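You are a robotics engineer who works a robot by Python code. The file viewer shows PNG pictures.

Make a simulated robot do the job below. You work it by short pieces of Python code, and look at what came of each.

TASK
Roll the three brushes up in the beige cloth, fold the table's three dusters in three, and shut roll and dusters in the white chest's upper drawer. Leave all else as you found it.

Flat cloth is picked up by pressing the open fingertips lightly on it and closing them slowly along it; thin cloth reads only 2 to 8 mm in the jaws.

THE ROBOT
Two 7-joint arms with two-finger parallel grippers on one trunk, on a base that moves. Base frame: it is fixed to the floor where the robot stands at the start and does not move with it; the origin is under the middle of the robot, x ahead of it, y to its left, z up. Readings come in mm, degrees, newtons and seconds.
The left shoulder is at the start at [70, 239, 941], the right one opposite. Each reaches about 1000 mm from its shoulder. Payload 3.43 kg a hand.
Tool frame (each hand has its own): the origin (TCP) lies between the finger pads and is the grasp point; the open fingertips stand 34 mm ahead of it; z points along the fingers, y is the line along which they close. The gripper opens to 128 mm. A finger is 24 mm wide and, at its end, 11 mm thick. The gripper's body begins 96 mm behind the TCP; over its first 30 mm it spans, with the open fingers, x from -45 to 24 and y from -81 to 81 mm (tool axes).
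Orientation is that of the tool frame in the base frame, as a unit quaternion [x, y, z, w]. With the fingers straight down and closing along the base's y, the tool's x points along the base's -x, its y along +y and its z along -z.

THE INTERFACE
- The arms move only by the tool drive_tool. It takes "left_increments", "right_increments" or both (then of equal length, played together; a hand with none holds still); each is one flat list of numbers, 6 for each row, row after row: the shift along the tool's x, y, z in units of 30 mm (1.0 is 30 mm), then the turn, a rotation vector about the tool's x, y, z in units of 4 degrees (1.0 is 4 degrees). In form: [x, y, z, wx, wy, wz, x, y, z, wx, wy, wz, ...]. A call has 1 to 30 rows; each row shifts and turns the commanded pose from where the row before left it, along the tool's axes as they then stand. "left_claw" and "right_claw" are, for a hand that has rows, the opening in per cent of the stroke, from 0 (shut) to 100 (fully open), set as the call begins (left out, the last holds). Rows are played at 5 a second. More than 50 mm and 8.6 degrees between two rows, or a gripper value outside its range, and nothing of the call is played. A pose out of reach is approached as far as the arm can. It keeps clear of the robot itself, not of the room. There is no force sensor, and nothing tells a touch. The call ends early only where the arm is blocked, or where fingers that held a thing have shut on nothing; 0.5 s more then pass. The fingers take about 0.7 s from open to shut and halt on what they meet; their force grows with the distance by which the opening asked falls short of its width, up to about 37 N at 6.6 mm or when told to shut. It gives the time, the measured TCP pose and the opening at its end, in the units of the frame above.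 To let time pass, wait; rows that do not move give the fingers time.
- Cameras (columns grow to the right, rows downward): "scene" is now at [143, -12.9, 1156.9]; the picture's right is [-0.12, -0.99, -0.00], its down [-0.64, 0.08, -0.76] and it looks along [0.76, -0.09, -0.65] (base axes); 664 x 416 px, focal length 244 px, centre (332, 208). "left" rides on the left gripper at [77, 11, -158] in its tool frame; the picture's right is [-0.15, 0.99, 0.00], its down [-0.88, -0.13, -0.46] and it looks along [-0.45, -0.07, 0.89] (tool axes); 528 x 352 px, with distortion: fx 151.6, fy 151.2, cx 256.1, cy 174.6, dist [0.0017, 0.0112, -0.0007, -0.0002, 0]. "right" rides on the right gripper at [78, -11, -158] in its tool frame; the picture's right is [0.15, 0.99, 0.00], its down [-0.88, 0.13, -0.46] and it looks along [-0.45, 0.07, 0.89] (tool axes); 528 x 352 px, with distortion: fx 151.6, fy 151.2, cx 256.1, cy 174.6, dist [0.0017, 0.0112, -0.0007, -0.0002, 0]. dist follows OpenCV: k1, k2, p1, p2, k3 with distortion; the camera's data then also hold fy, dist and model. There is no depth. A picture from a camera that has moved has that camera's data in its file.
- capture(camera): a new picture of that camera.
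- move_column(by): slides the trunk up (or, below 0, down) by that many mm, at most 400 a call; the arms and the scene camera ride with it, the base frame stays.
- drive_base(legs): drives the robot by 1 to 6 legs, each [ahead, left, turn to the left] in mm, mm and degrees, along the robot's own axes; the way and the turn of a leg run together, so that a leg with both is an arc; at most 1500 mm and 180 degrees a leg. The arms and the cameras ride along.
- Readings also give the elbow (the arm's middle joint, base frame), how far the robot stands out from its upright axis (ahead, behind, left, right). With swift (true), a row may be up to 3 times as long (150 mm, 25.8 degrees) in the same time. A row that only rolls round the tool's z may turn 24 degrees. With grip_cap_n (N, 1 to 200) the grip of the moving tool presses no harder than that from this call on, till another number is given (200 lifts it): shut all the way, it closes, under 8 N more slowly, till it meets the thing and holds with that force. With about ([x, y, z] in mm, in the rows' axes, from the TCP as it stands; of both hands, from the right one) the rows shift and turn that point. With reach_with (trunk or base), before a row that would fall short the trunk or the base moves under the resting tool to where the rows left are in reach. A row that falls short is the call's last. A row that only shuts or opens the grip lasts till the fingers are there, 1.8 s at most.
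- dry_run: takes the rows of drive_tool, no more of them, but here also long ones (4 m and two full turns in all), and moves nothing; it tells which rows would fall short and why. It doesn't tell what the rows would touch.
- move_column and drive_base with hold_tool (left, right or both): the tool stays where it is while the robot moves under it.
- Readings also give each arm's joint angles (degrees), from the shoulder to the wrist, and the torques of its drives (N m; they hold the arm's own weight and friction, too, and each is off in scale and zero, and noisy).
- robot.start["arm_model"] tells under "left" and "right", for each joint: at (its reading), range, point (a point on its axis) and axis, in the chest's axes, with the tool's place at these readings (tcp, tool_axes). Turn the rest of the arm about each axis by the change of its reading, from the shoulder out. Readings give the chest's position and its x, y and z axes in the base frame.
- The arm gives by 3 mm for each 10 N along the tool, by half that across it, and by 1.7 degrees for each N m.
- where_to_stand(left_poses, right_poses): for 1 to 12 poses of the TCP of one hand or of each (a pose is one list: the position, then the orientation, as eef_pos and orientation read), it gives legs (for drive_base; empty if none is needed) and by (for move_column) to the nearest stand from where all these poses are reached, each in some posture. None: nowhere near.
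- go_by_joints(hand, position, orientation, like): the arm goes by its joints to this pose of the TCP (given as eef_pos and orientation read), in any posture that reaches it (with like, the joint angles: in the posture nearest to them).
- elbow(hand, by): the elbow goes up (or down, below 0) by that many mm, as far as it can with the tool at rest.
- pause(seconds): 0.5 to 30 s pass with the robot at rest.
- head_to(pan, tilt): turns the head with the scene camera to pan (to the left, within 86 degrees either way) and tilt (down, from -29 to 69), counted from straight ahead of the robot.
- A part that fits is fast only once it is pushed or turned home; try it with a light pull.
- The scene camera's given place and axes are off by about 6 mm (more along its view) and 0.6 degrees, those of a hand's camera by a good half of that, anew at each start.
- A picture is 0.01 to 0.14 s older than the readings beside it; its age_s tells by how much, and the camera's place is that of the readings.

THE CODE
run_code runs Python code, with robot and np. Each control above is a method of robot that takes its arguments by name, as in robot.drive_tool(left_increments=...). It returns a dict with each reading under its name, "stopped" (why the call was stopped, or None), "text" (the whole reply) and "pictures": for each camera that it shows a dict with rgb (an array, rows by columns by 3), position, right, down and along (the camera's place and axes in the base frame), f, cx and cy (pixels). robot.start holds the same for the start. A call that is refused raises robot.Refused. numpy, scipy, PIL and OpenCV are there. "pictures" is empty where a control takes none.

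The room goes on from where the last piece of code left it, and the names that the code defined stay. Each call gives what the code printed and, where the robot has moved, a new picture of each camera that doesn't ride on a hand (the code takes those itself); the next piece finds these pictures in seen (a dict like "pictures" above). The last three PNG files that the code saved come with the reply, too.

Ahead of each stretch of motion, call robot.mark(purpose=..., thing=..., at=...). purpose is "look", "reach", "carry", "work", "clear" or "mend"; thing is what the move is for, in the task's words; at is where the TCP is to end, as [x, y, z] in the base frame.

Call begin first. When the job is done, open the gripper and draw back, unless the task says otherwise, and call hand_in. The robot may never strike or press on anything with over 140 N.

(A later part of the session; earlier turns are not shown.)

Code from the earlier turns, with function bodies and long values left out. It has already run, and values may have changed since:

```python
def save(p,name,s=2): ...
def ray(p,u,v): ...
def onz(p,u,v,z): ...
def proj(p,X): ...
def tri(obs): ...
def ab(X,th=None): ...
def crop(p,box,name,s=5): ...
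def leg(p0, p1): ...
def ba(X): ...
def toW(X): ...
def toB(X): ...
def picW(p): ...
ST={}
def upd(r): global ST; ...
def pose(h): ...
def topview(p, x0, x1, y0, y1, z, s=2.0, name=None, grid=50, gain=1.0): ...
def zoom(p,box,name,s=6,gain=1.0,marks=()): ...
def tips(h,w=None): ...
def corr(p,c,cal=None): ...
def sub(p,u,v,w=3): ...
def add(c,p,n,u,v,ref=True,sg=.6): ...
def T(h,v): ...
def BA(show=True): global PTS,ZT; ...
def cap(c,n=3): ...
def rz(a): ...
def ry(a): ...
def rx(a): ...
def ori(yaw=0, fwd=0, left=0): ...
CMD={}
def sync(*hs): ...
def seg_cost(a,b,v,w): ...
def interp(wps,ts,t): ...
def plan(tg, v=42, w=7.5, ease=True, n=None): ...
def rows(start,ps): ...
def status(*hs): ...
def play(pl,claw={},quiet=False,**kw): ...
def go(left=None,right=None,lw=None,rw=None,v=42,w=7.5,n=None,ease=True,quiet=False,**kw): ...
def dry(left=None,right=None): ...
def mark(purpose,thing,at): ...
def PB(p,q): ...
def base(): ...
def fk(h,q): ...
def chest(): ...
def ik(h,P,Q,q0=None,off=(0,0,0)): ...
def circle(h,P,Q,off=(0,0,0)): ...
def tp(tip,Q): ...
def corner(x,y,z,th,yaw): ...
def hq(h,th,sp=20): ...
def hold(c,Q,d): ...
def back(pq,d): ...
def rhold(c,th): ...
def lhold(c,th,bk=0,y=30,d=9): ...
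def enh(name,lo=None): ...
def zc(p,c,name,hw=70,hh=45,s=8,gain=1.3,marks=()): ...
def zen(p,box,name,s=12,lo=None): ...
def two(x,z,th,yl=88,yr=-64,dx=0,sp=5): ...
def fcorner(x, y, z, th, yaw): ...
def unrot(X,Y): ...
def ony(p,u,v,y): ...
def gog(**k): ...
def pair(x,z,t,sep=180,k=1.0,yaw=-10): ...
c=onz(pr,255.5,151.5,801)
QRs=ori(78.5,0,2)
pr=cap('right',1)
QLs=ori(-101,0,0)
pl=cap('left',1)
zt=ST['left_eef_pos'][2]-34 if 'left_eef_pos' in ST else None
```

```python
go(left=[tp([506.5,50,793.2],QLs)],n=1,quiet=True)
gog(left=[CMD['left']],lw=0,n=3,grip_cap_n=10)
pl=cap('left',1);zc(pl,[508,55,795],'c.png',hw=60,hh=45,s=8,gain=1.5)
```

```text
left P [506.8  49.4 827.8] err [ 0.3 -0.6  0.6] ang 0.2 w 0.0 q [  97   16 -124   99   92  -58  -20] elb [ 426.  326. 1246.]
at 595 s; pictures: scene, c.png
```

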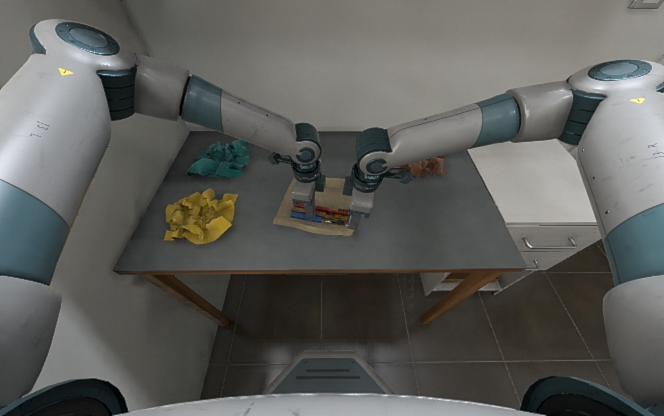

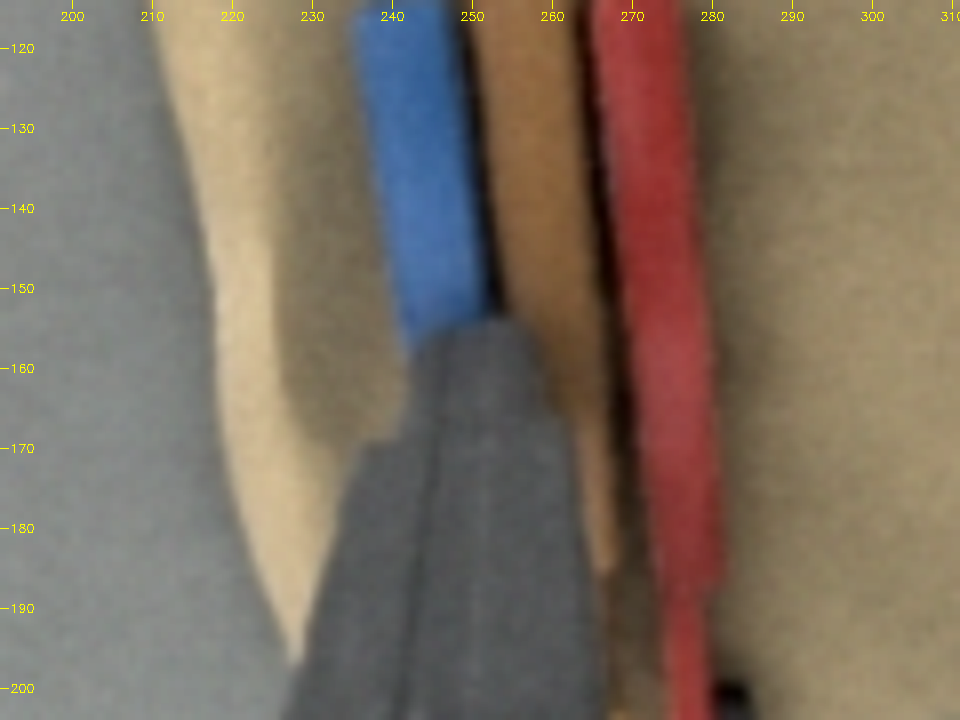

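```python
a_=np.array([np.cos(np.radians(11)),-np.sin(np.radians(11)),0]);b_=np.array([-a_[1],a_[0],0])
c0=np.array([506.5,50,0.])
go(left=[tp(c0+[0,0,796],QLs)],lw=22,n=2,quiet=True)
go(left=[tp(c0+[0,0,791.6],QLs)],n=2,quiet=True)
go(left=[tp(c0+4*a_+[0,0,791.6],QLs)],lw=30,n=1,quiet=True)
go(left=[tp(c0+8*a_+[0,0,791.6],QLs)],lw=39,n=1,quiet=True)
go(left=[tp(c0+8*a_+[0,0,798],QLs)],n=1)
pl=cap('left',1);zc(pl,[512,55,795],'c.png',hw=70,hh=55,s=7,gain=1.5)
```

```text
left P [514.   47.8 832. ] err [-0.4 -0.7  0. ] ang 0.2 w 38.9 q [  97   16 -123   98   93  -58  -21] elb [ 425.  325. 1245.]
at 603 s; pictures: scene, c.png
```

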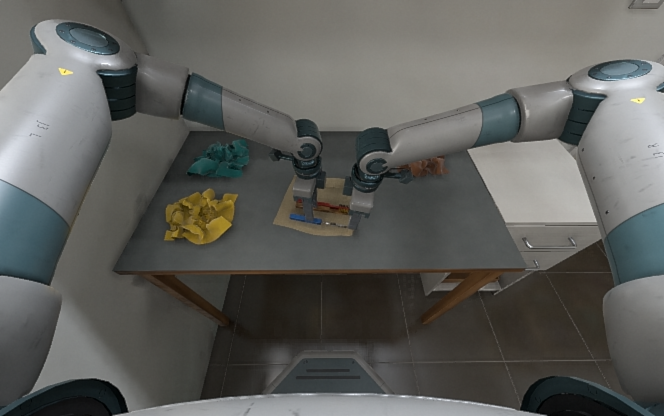

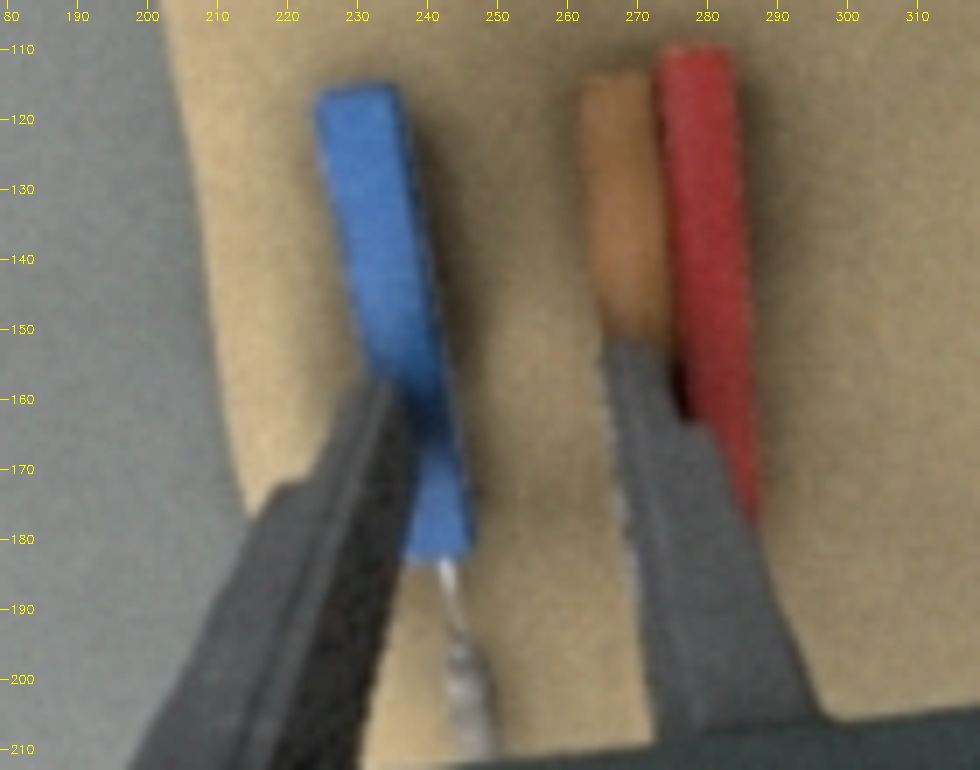

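```python
pl=cap('left',2);pr=cap('right',2)
topview(pl,430,590,-40,170,793,s=5,name='c.png',gain=1.5,grid=20)
topview(pr,410,580,-110,60,792,s=5,name='a.png',gain=1.2,grid=20)
for nm,u,v,z in [('blue end',230,116,793.5),('blue start',241,182,793.5),('wood end',267.5,114.5,793),('red end',278.5,110.5,796)]:print(nm,onz(pl,u,v,z).round(1))
```

```text
blue end [508.9 114.6 793.5]
blue start [486.4  22.5 793.5]
wood end [553.2 100.8 793. ]
red end [566.9 101.1 796. ]
at 603 s; pictures: c.png, a.png
```

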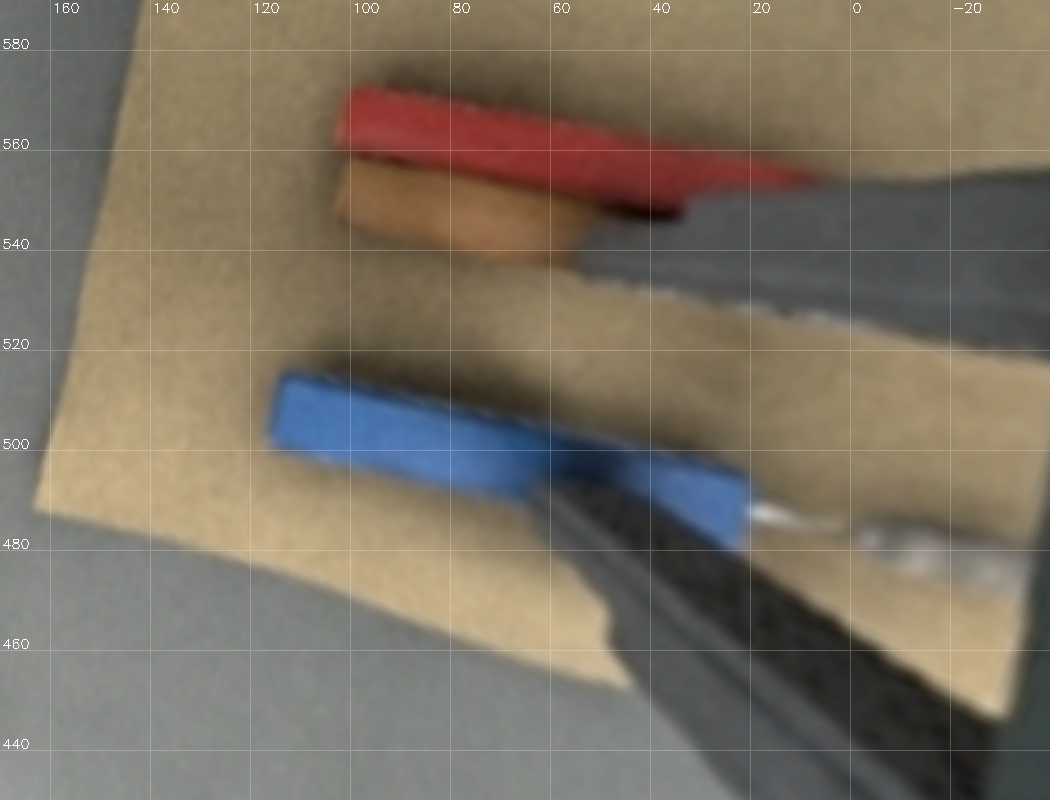

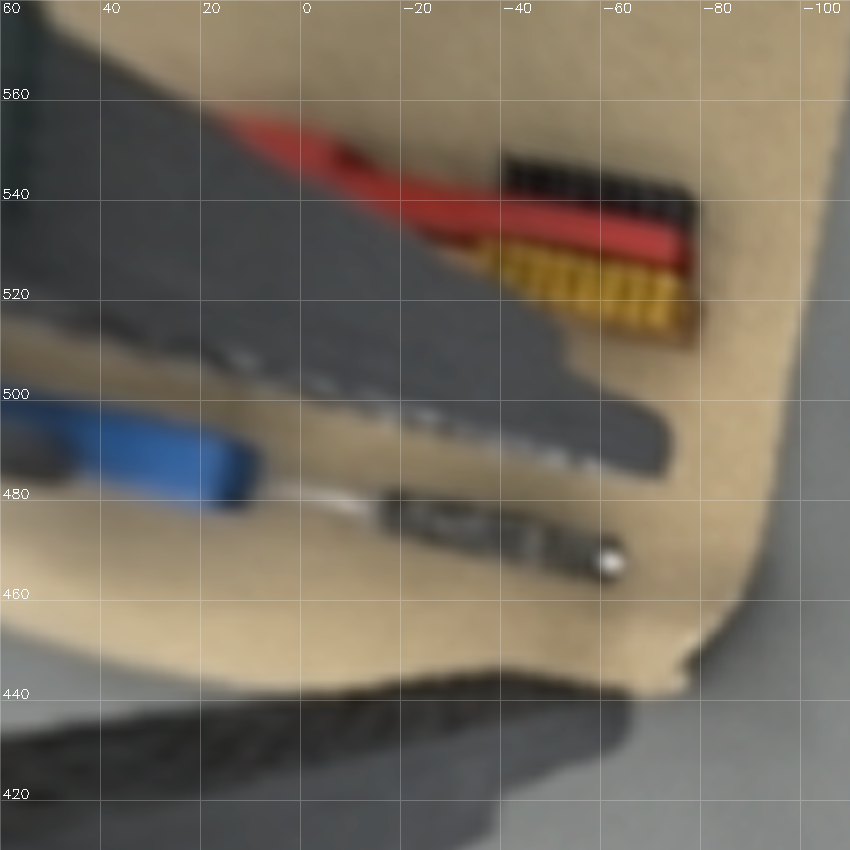

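```python
QLs=ori(-103.5,0,0)
go(left=[tp([500,53,802],QLs),tp([494.6,55,798],QLs),tp([494.6,55,785.8],QLs)],lw=23,v=10)
gog(left=[CMD['left']],lw=0,n=3,grip_cap_n=10)
if ST['left_grip_width']>10:
    QLt=ori(-101.3,0,0)
    mark('mend','blue brush',[542,41,833])
    go(left=[tp([496,55,806],QLs),tp([525,46,810],QLt),tp([541.8,41.5,805],QLt)],v=14)
pl=cap('left',2);pr=cap('right',2)
topview(pl,470,630,-40,170,798,s=5,name='c.png',gain=1.5,grid=20)
topview(pr,440,610,-110,60,797,s=5,name='a.png',gain=1.2,grid=20)
```

```text
left P [494.7  55.  819.4] err [ 0.1  0.  -0.4] ang 0.2 w 23.8 q [  96   17 -124  101   90  -58  -20] elb [ 425.  332. 1239.]
left P [494.4  54.2 819.8] err [-0.2 -0.8  0. ] ang 0.2 w 15.4 q [  96   17 -124  101   89  -58  -20] elb [ 425.  332. 1239.]
left P [541.6  41.2 838.8] err [-0.2 -0.3 -0.2] ang 0.2 w 15.4 q [  97   14 -121   92   96  -60  -26] elb [ 427.  316. 1242.]
at 608 s; pictures: scene, c.png, a.png
```

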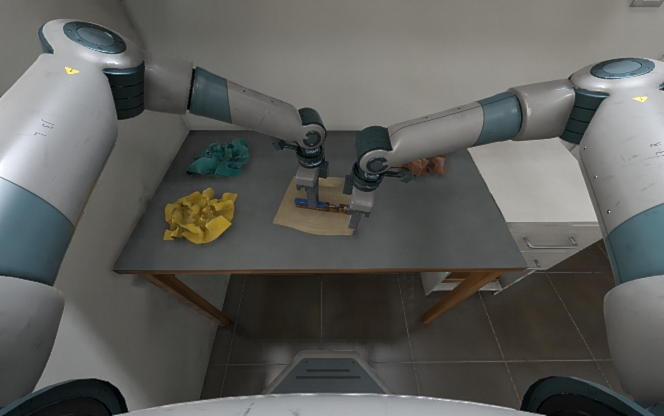

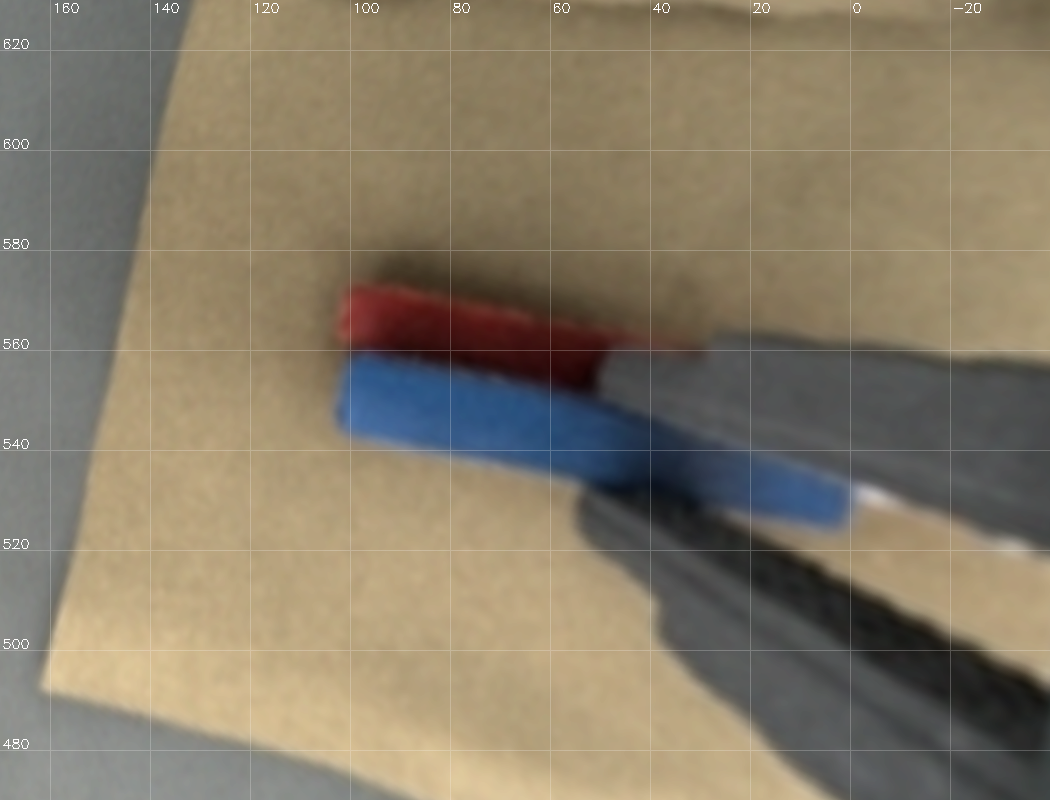

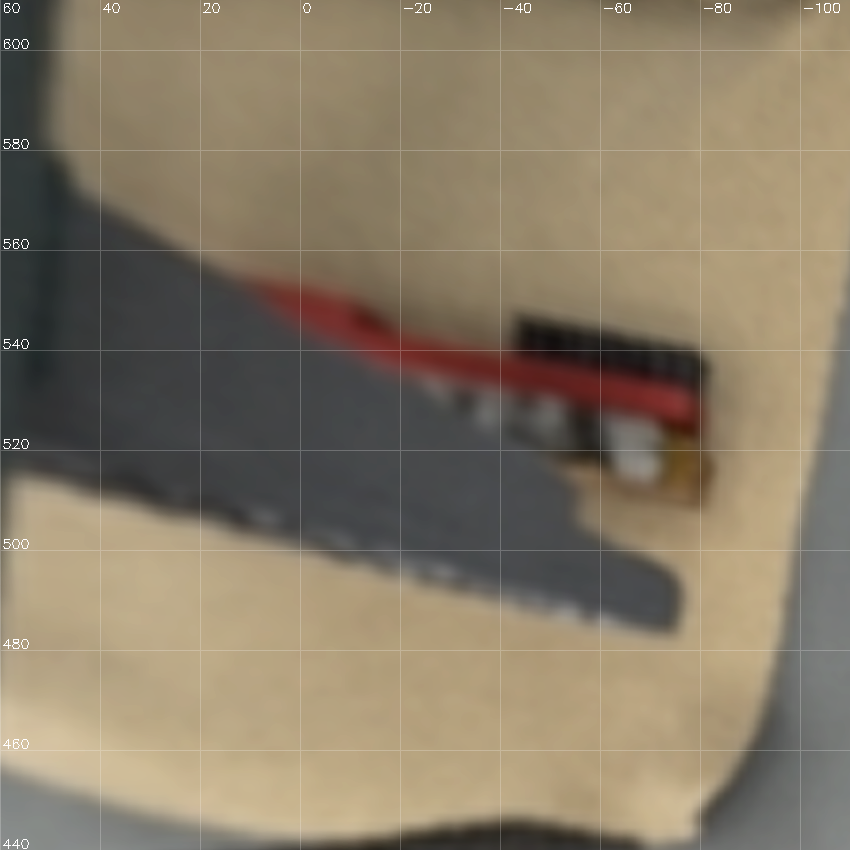

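```python
a_=np.array([np.cos(np.radians(11.3)),-np.sin(np.radians(11.3)),0]);b_=np.array([-a_[1],a_[0],0])
c0=np.array([542.3,41.5,0.])
go(left=[tp(c0+[0,0,798.6],QLt)],n=3)
go(left=[CMD['left']],lw=22,n=1,quiet=True)
go(left=[tp(c0+6*a_-6*b_+[0,0,800],QLt)],lw=42,n=2)
pl=cap('left',1);pr=cap('right',1)
topview(pl,470,630,-40,170,798,s=5,name='c.png',gain=1.5,grid=20)
topview(pr,440,610,-110,60,797,s=5,name='a.png',gain=1.2,grid=20)
```

```text
left P [541.8  40.5 835.1] err [-0.5 -1.   2.5] ang 0.2 w 15.4 q [  96   14 -122   92   95  -60  -26] elb [ 428.  315. 1239.]
left P [547.   33.7 834.1] err [-0.  -0.8  0.1] ang 0.2 w 42.4 q [  96   14 -121   90   96  -60  -27] elb [ 429.  307. 1236.]
at 611 s; pictures: scene, c.png, a.png
```

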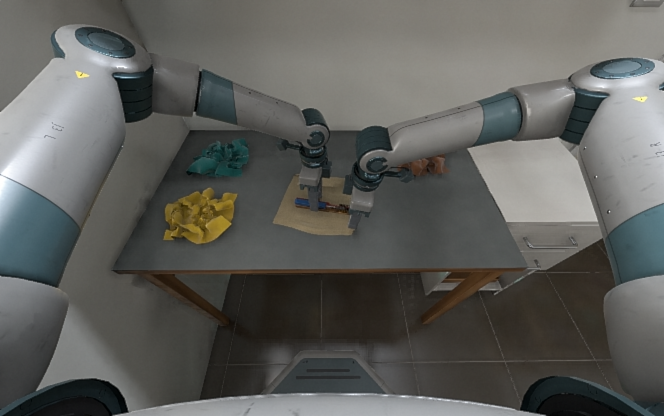

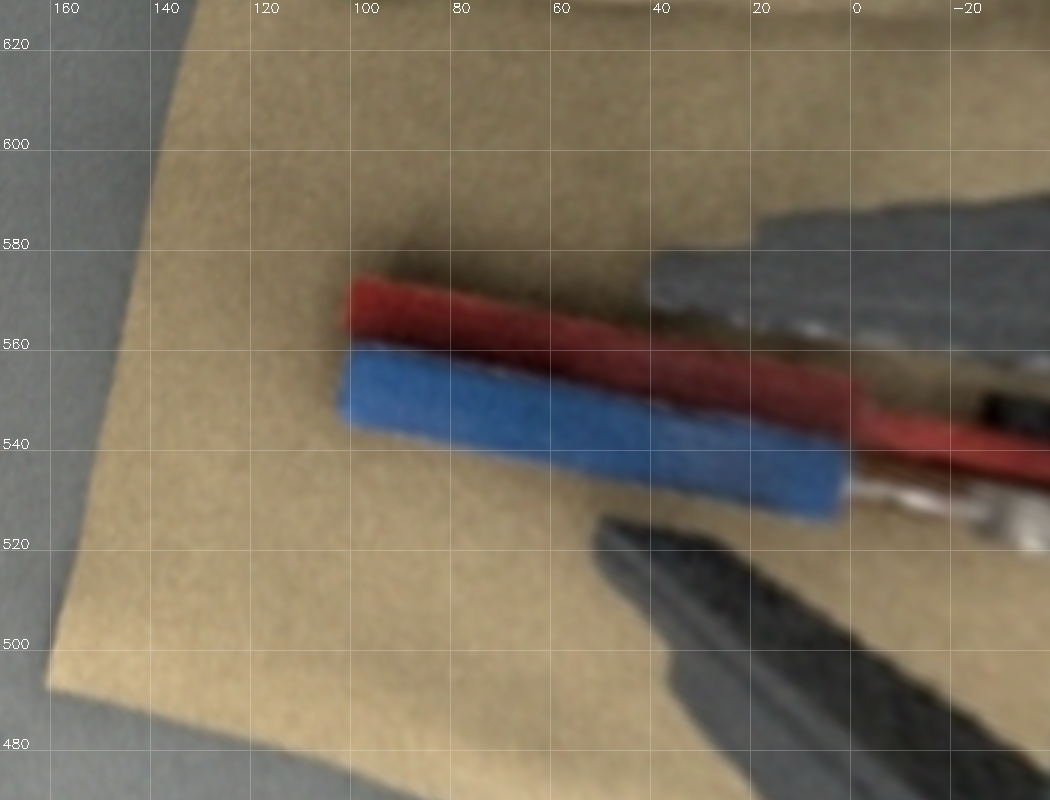

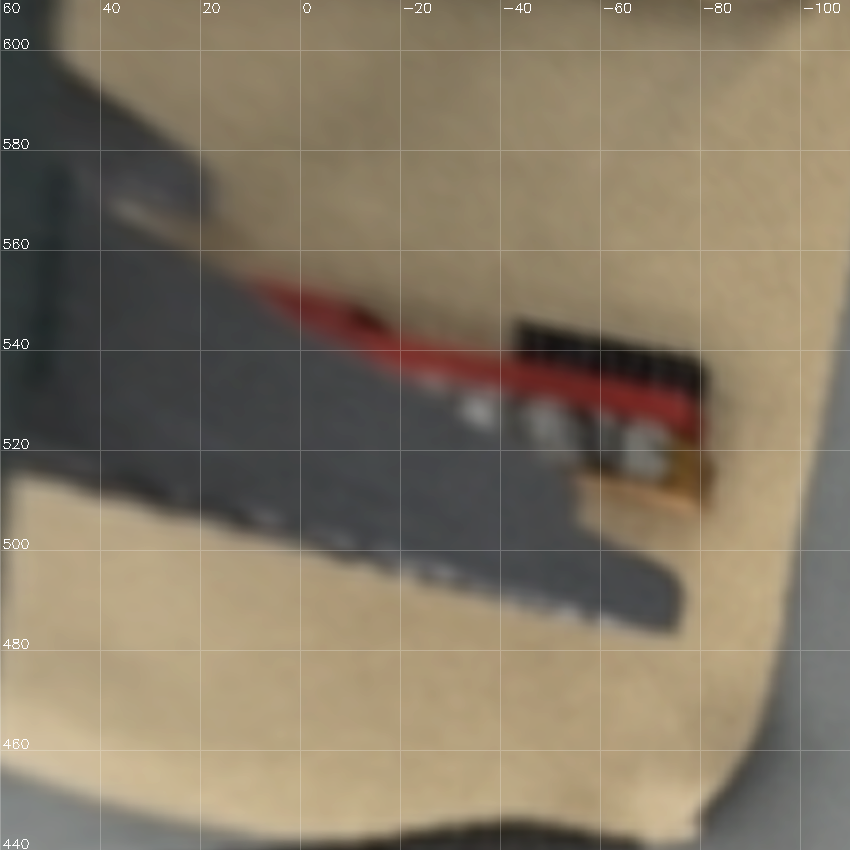

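```python
ps=cap('scene',3);pl=cap('left',2);pr=cap('right',2)
topview(pl,540,740,-60,170,790,s=4,name='c.png',gain=1.5,grid=20)
topview(pr,540,740,-140,60,790,s=4,name='a.png',gain=1.3,grid=20)
topview(ps,420,720,-150,190,790,s=3,name='b.png',gain=1.4)
```

```text
at 611 s; pictures: c.png, a.png, b.png
```

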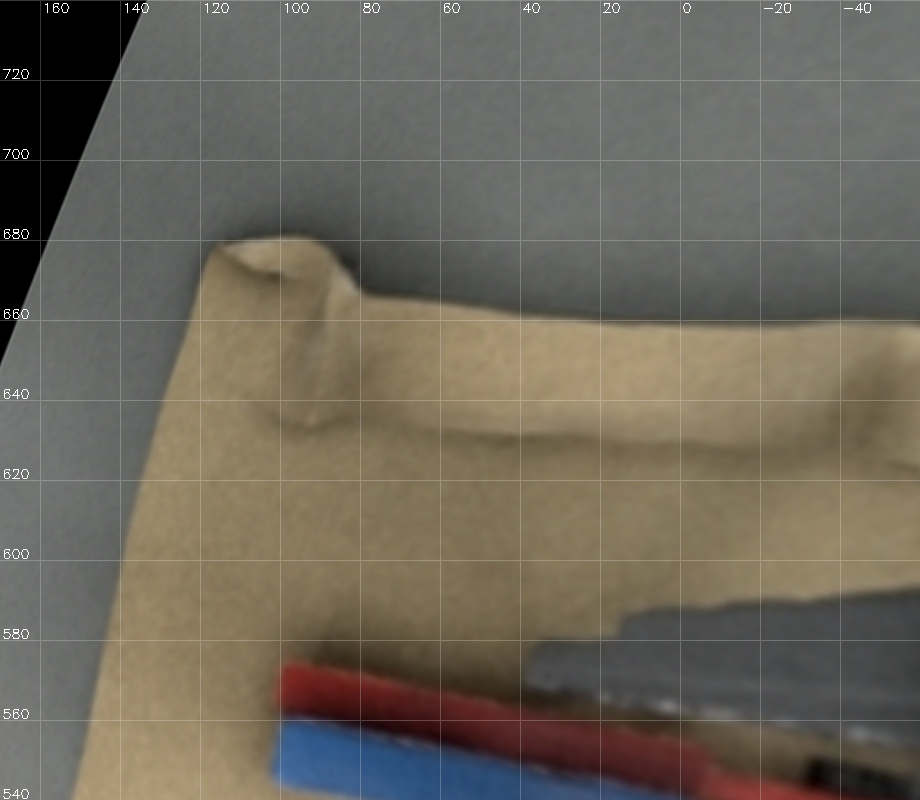

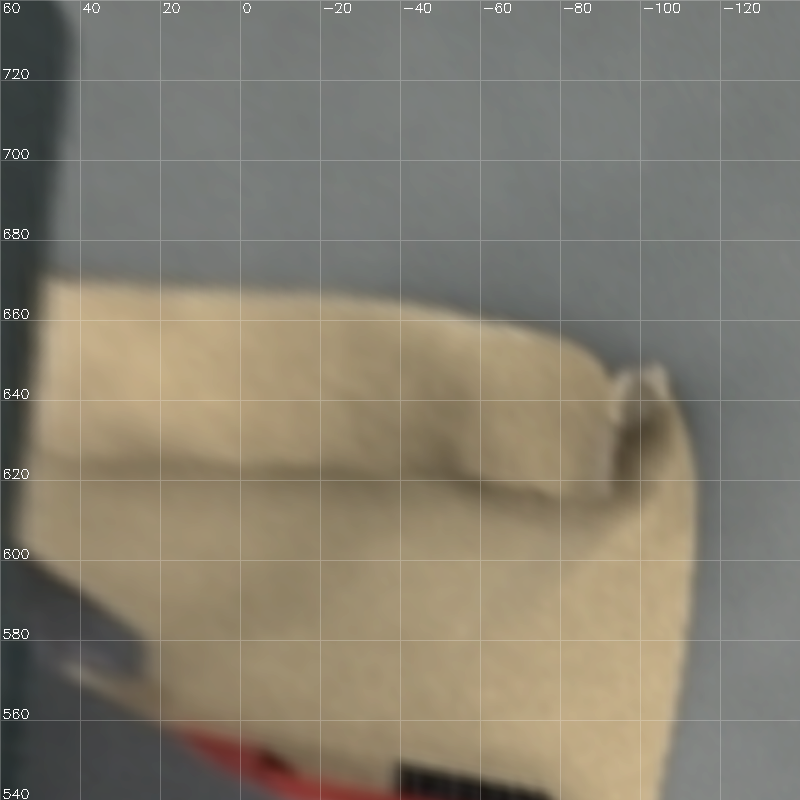

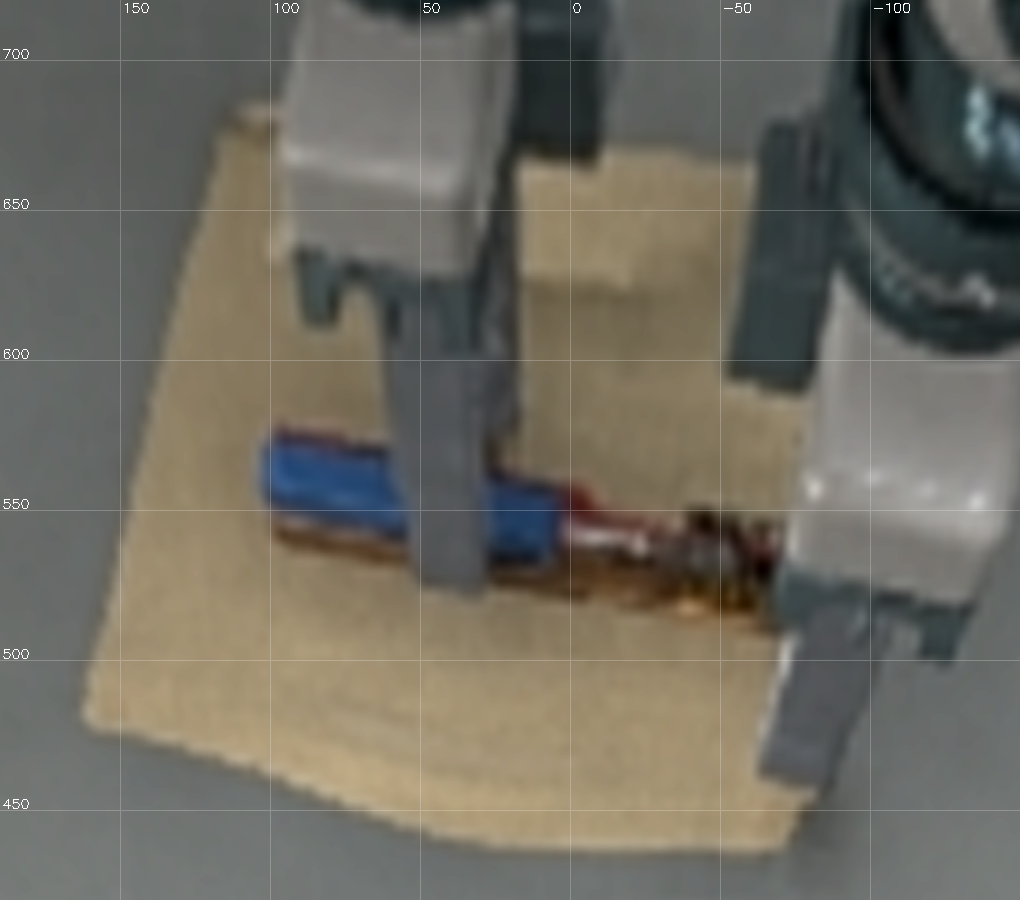

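```python
c1=c0+6*a_-6*b_
go(left=[tp(c1+[0,0,785.5],QLt)],n=3,quiet=True)
gog(left=[CMD['left']],lw=25,n=2,grip_cap_n=5)
mark('mend','three brushes',[590,37,820])
c2=c1+42*a_+12*b_
QLu=ori(-100,0,0)
go(left=[tp(c2+[0,0,785.5],QLu)],n=9)
pl=cap('left',1);pr=cap('right',1)
topview(pl,510,700,-40,170,798,s=4,name='c.png',gain=1.5,grid=20)
topview(pr,500,690,-130,60,795,s=4,name='a.png',gain=1.2,grid=20)
```

```text
left P [547.2  33.4 820. ] err [ 0.1 -1.   0.5] ang 0.3 w 28.3 q [  95   13 -122   89   96  -60  -28] elb [ 430.  304. 1228.]
left P [590.9  37.3 820. ] err [ 0.4 -0.7  0.5] ang 0.3 w 28.6 q [  93   11 -121   80   99  -61  -35] elb [ 432.  293. 1218.]
at 616 s; pictures: scene, c.png, a.png
```

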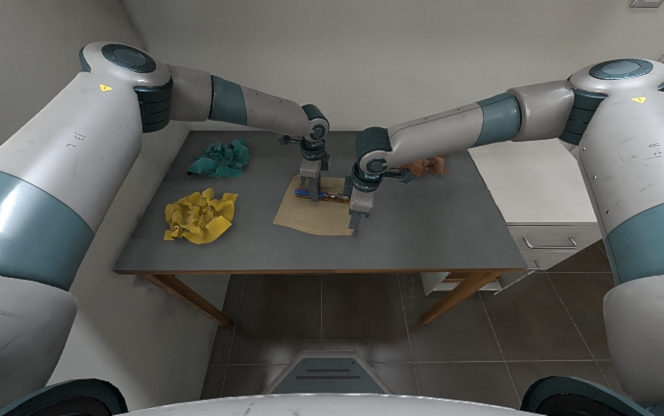

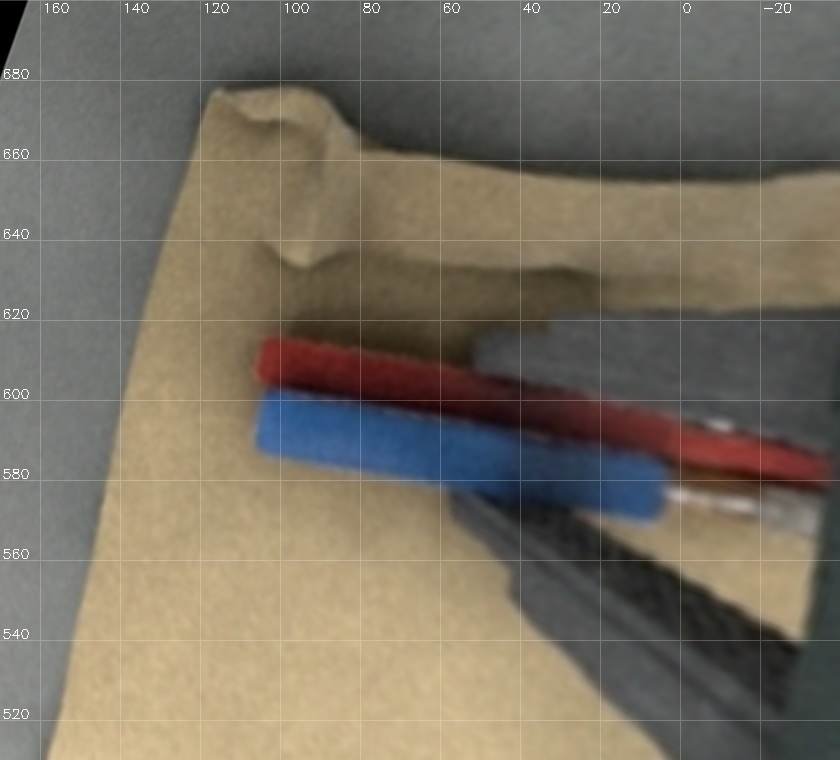

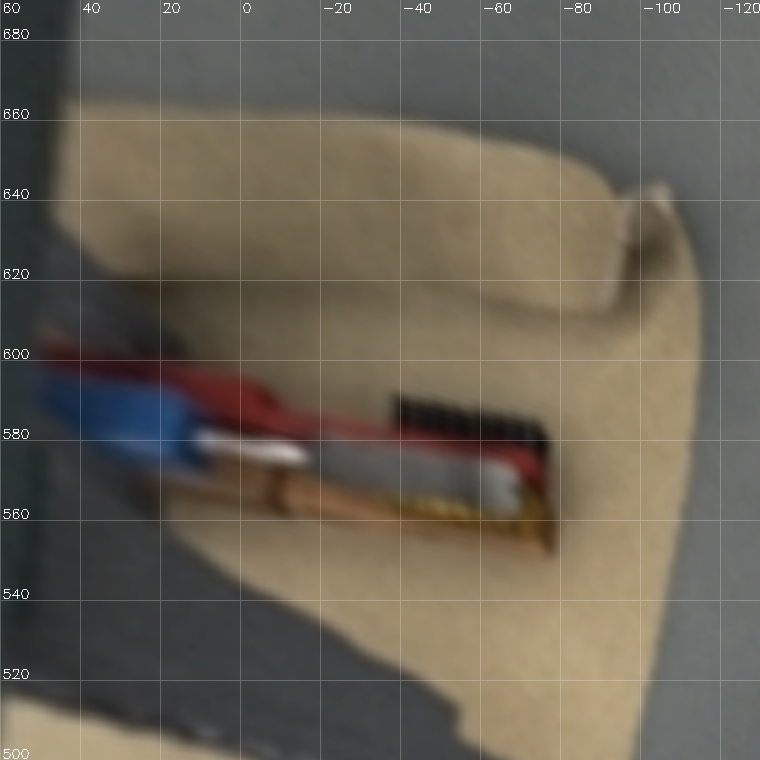

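```python
c3=c2-8*a_
go(left=[tp(c3+[0,0,785.5],QLu)],n=3,quiet=True)
go(left=[CMD['left']],lw=38,n=1,quiet=True)
mark('reach','beige cloth, far fold',[650,0,820])
QLk=ori(-98,-5,0);QRk=ori(83,-5,0)
go(left=[tp(c3+[0,0,818],QLu),tp([625,58,828],ori(-99,-3,0)),tp([657,72,820],QLk)],right=[tp([490,-90,835],ori(80,3,4)),tp([570,-86,838],ori(82,-2,2)),tp([642,-72,820],QRk)],v=26,w=6)
pr=cap('right',2);pl=cap('left',2)
topview(pl,550,720,0,160,792,s=5,name='c.png',gain=1.5,grid=20)
topview(pr,530,700,-140,20,792,s=5,name='a.png',gain=1.2,grid=20)
print(pl['position'],pr['position'])
```

```text
left P [659.9  72.4 854.3] err [-0.   0.4  0.4] ang 0.1 w 38.7 q [  92   10 -117   59  109  -72  -53] elb [ 433.  280. 1209.]
right P [643.1 -70.6 854. ] err [-1.8  1.4  0.1] ang 0.3 w 34.0 q [  88   12 -108   63  101  -76  -33] elb [ 428. -301. 1187.]
[ 702.3  149.4 1013.1] [ 658.4 -147.3 1004.5]
at 620 s; pictures: scene, c.png, a.png
```

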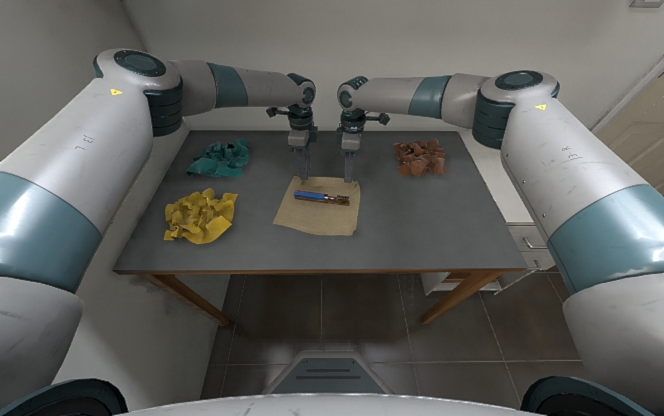

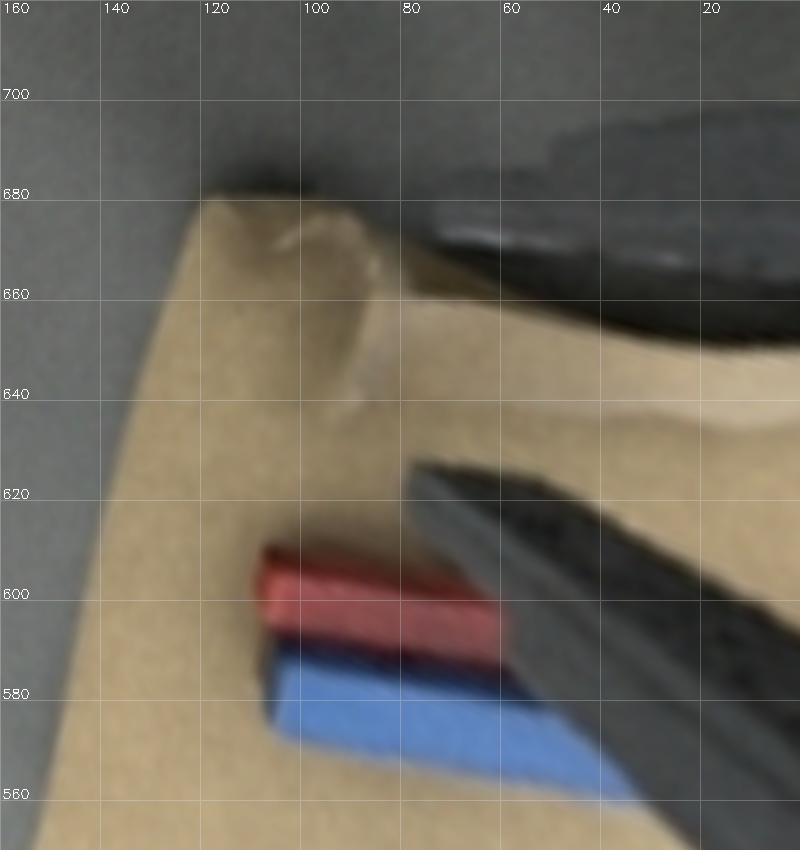

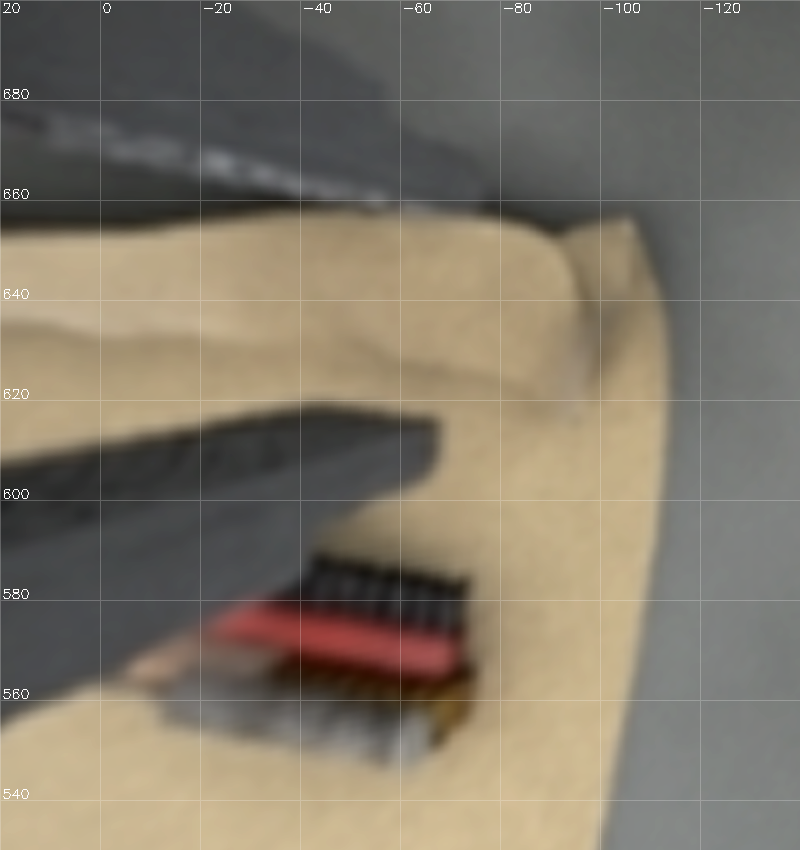

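```python
ps=cap('scene',4)
topview(ps,500,720,-150,170,790,s=3.2,name='b.png',gain=1.5)
zc(pl,[650,60,795],'c.png',hw=60,hh=45,s=8,gain=1.6)
zc(pr,[640,-60,795],'a.png',hw=60,hh=45,s=8,gain=1.3)
```

```text
at 620 s; pictures: b.png, c.png, a.png
```

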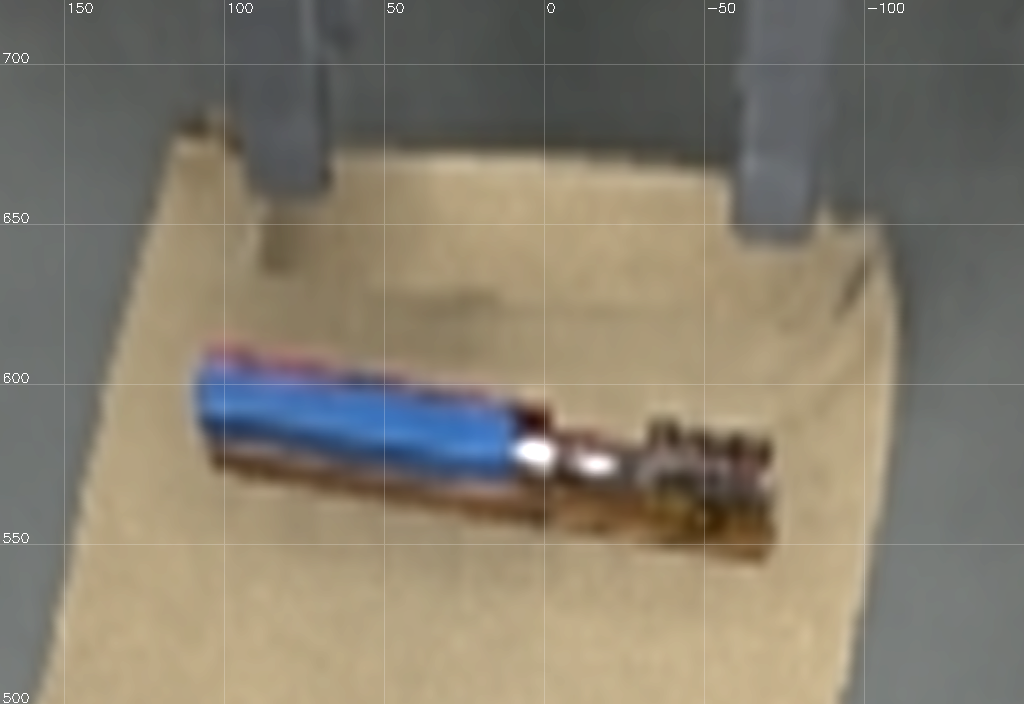

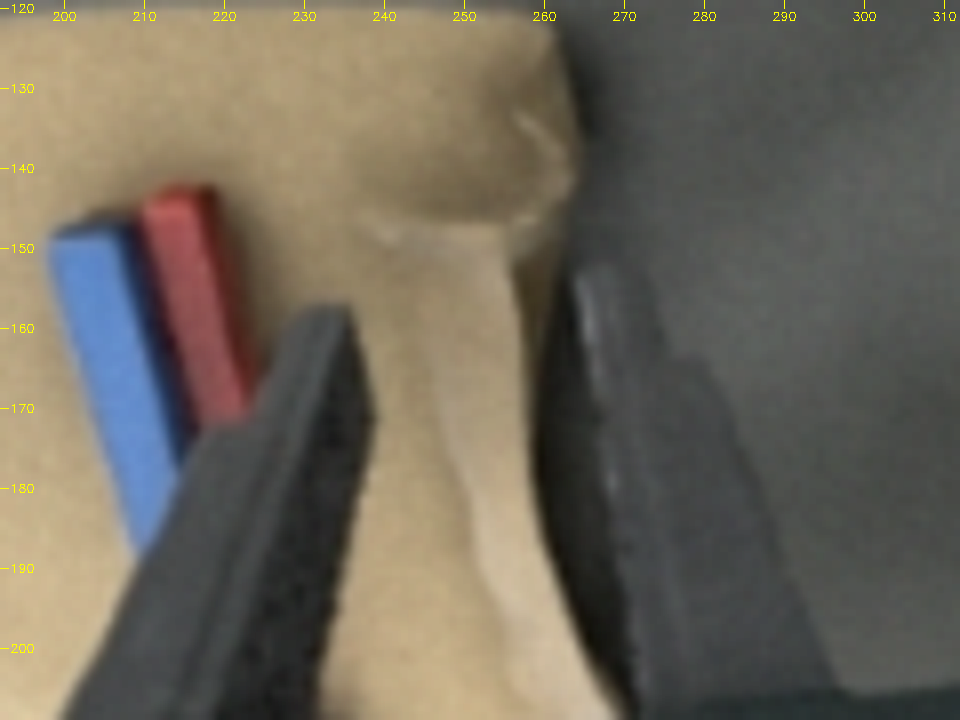

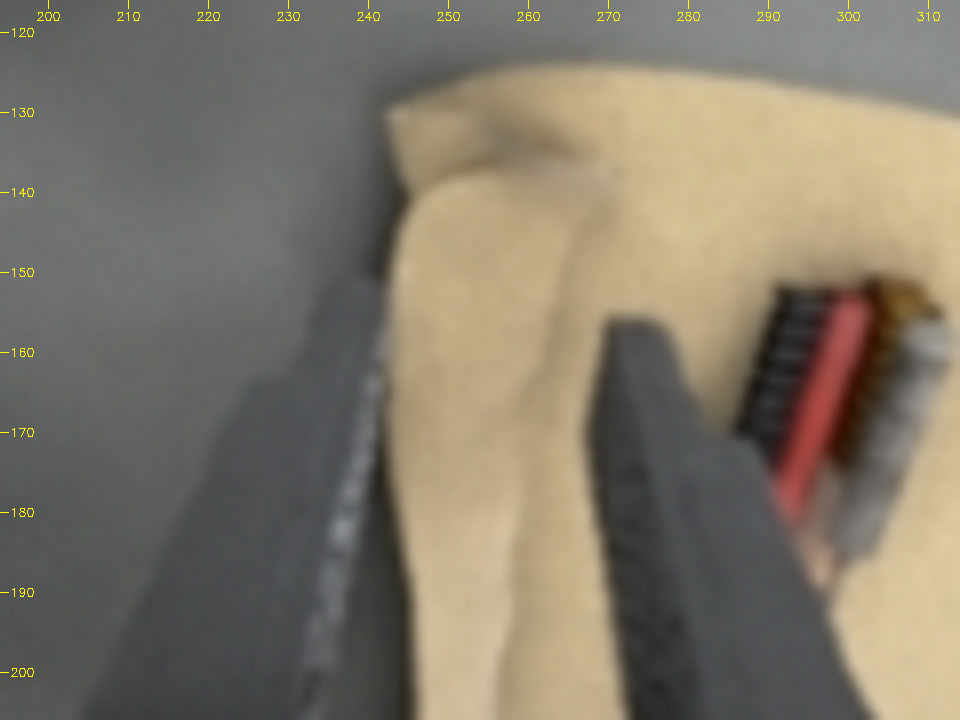

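```python
Lc=np.array([662.5,70,784.6]);Rc=np.array([656,-72,784.4])
go(left=[tp(Lc+[0,0,22],QLk),tp(Lc,QLk)],right=[tp(Rc+[0,0,22],QRk),tp(Rc,QRk)],lw=25,rw=25,v=12)
pr=cap('right',1);pl=cap('left',1)
zc(pl,Lc,'c.png',hw=50,hh=40,s=9,gain=1.6)
zc(pr,Rc,'a.png',hw=50,hh=40,s=9,gain=1.3)
```

```text
left P [666.   70.6 818.1] err [ 0.6  0.6 -0.4] ang 0.1 w 25.6 q [  88    8 -116   54  108  -71  -55] elb [ 434.  266. 1179.]
right P [657.9 -71.2 818.8] err [-1.   0.8  0.5] ang 0.5 w 26.7 q [  84    9 -107   56  100  -75  -37] elb [ 428. -281. 1159.]
at 622 s; pictures: scene, c.png, a.png
```

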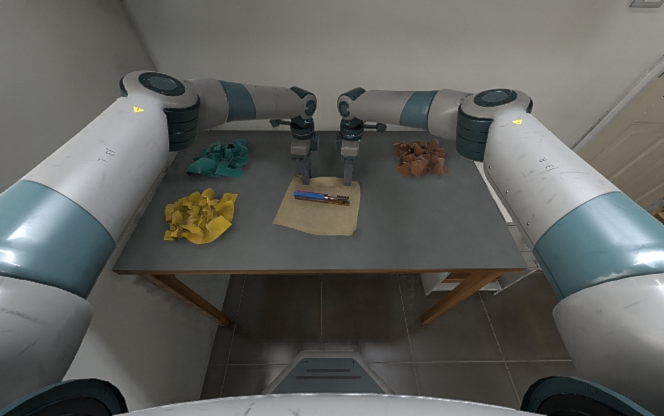

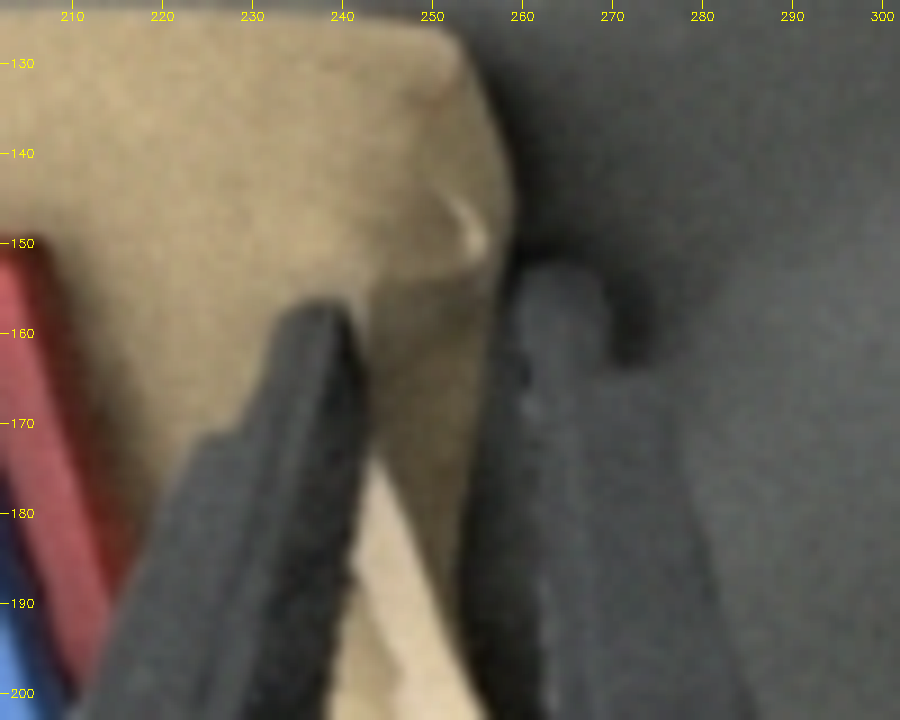

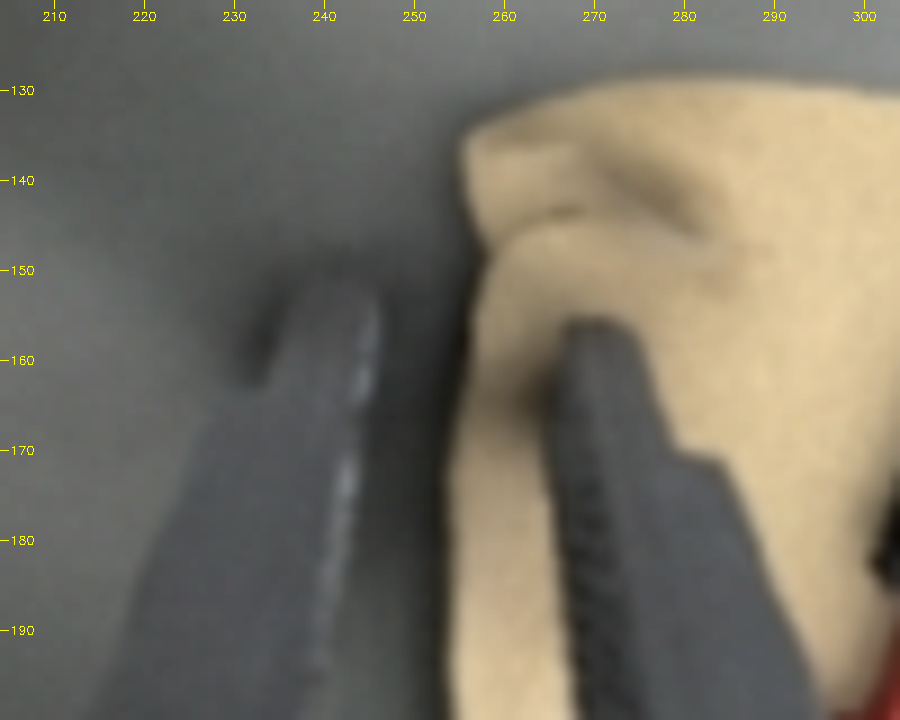

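```python
QLk2=ori(-98,-9,0);QRk2=ori(83,-9,0)
go(left=[tp(Lc+[0,0,-2],QLk2)],right=[tp(Rc+[0,0,-2.2],QRk2)],n=1,quiet=True)
gog(left=[tp(Lc+[-8,1,0.5],QLk2)],right=[tp(Rc+[-9,1,0],QRk2)],lw=0,rw=0,n=4,grip_cap_n=20)
pr=cap('right',1);pl=cap('left',1)
zc(pl,Lc,'c.png',hw=50,hh=40,s=9,gain=1.6)
zc(pr,Rc,'a.png',hw=50,hh=40,s=9,gain=1.3)
```

```text
left P [660.   71.7 818.8] err [0.2 0.7 0.1] ang 0.2 w 2.2 q [  87    7 -115   50  110  -75  -58] elb [ 434.  257. 1171.]
right P [651.5 -70.  818.2] err [-0.8  1.   0.2] ang 0.6 w 2.1 q [  83    8 -106   51  102  -79  -41] elb [ 428. -269. 1152.]
at 625 s; pictures: scene, c.png, a.png
```

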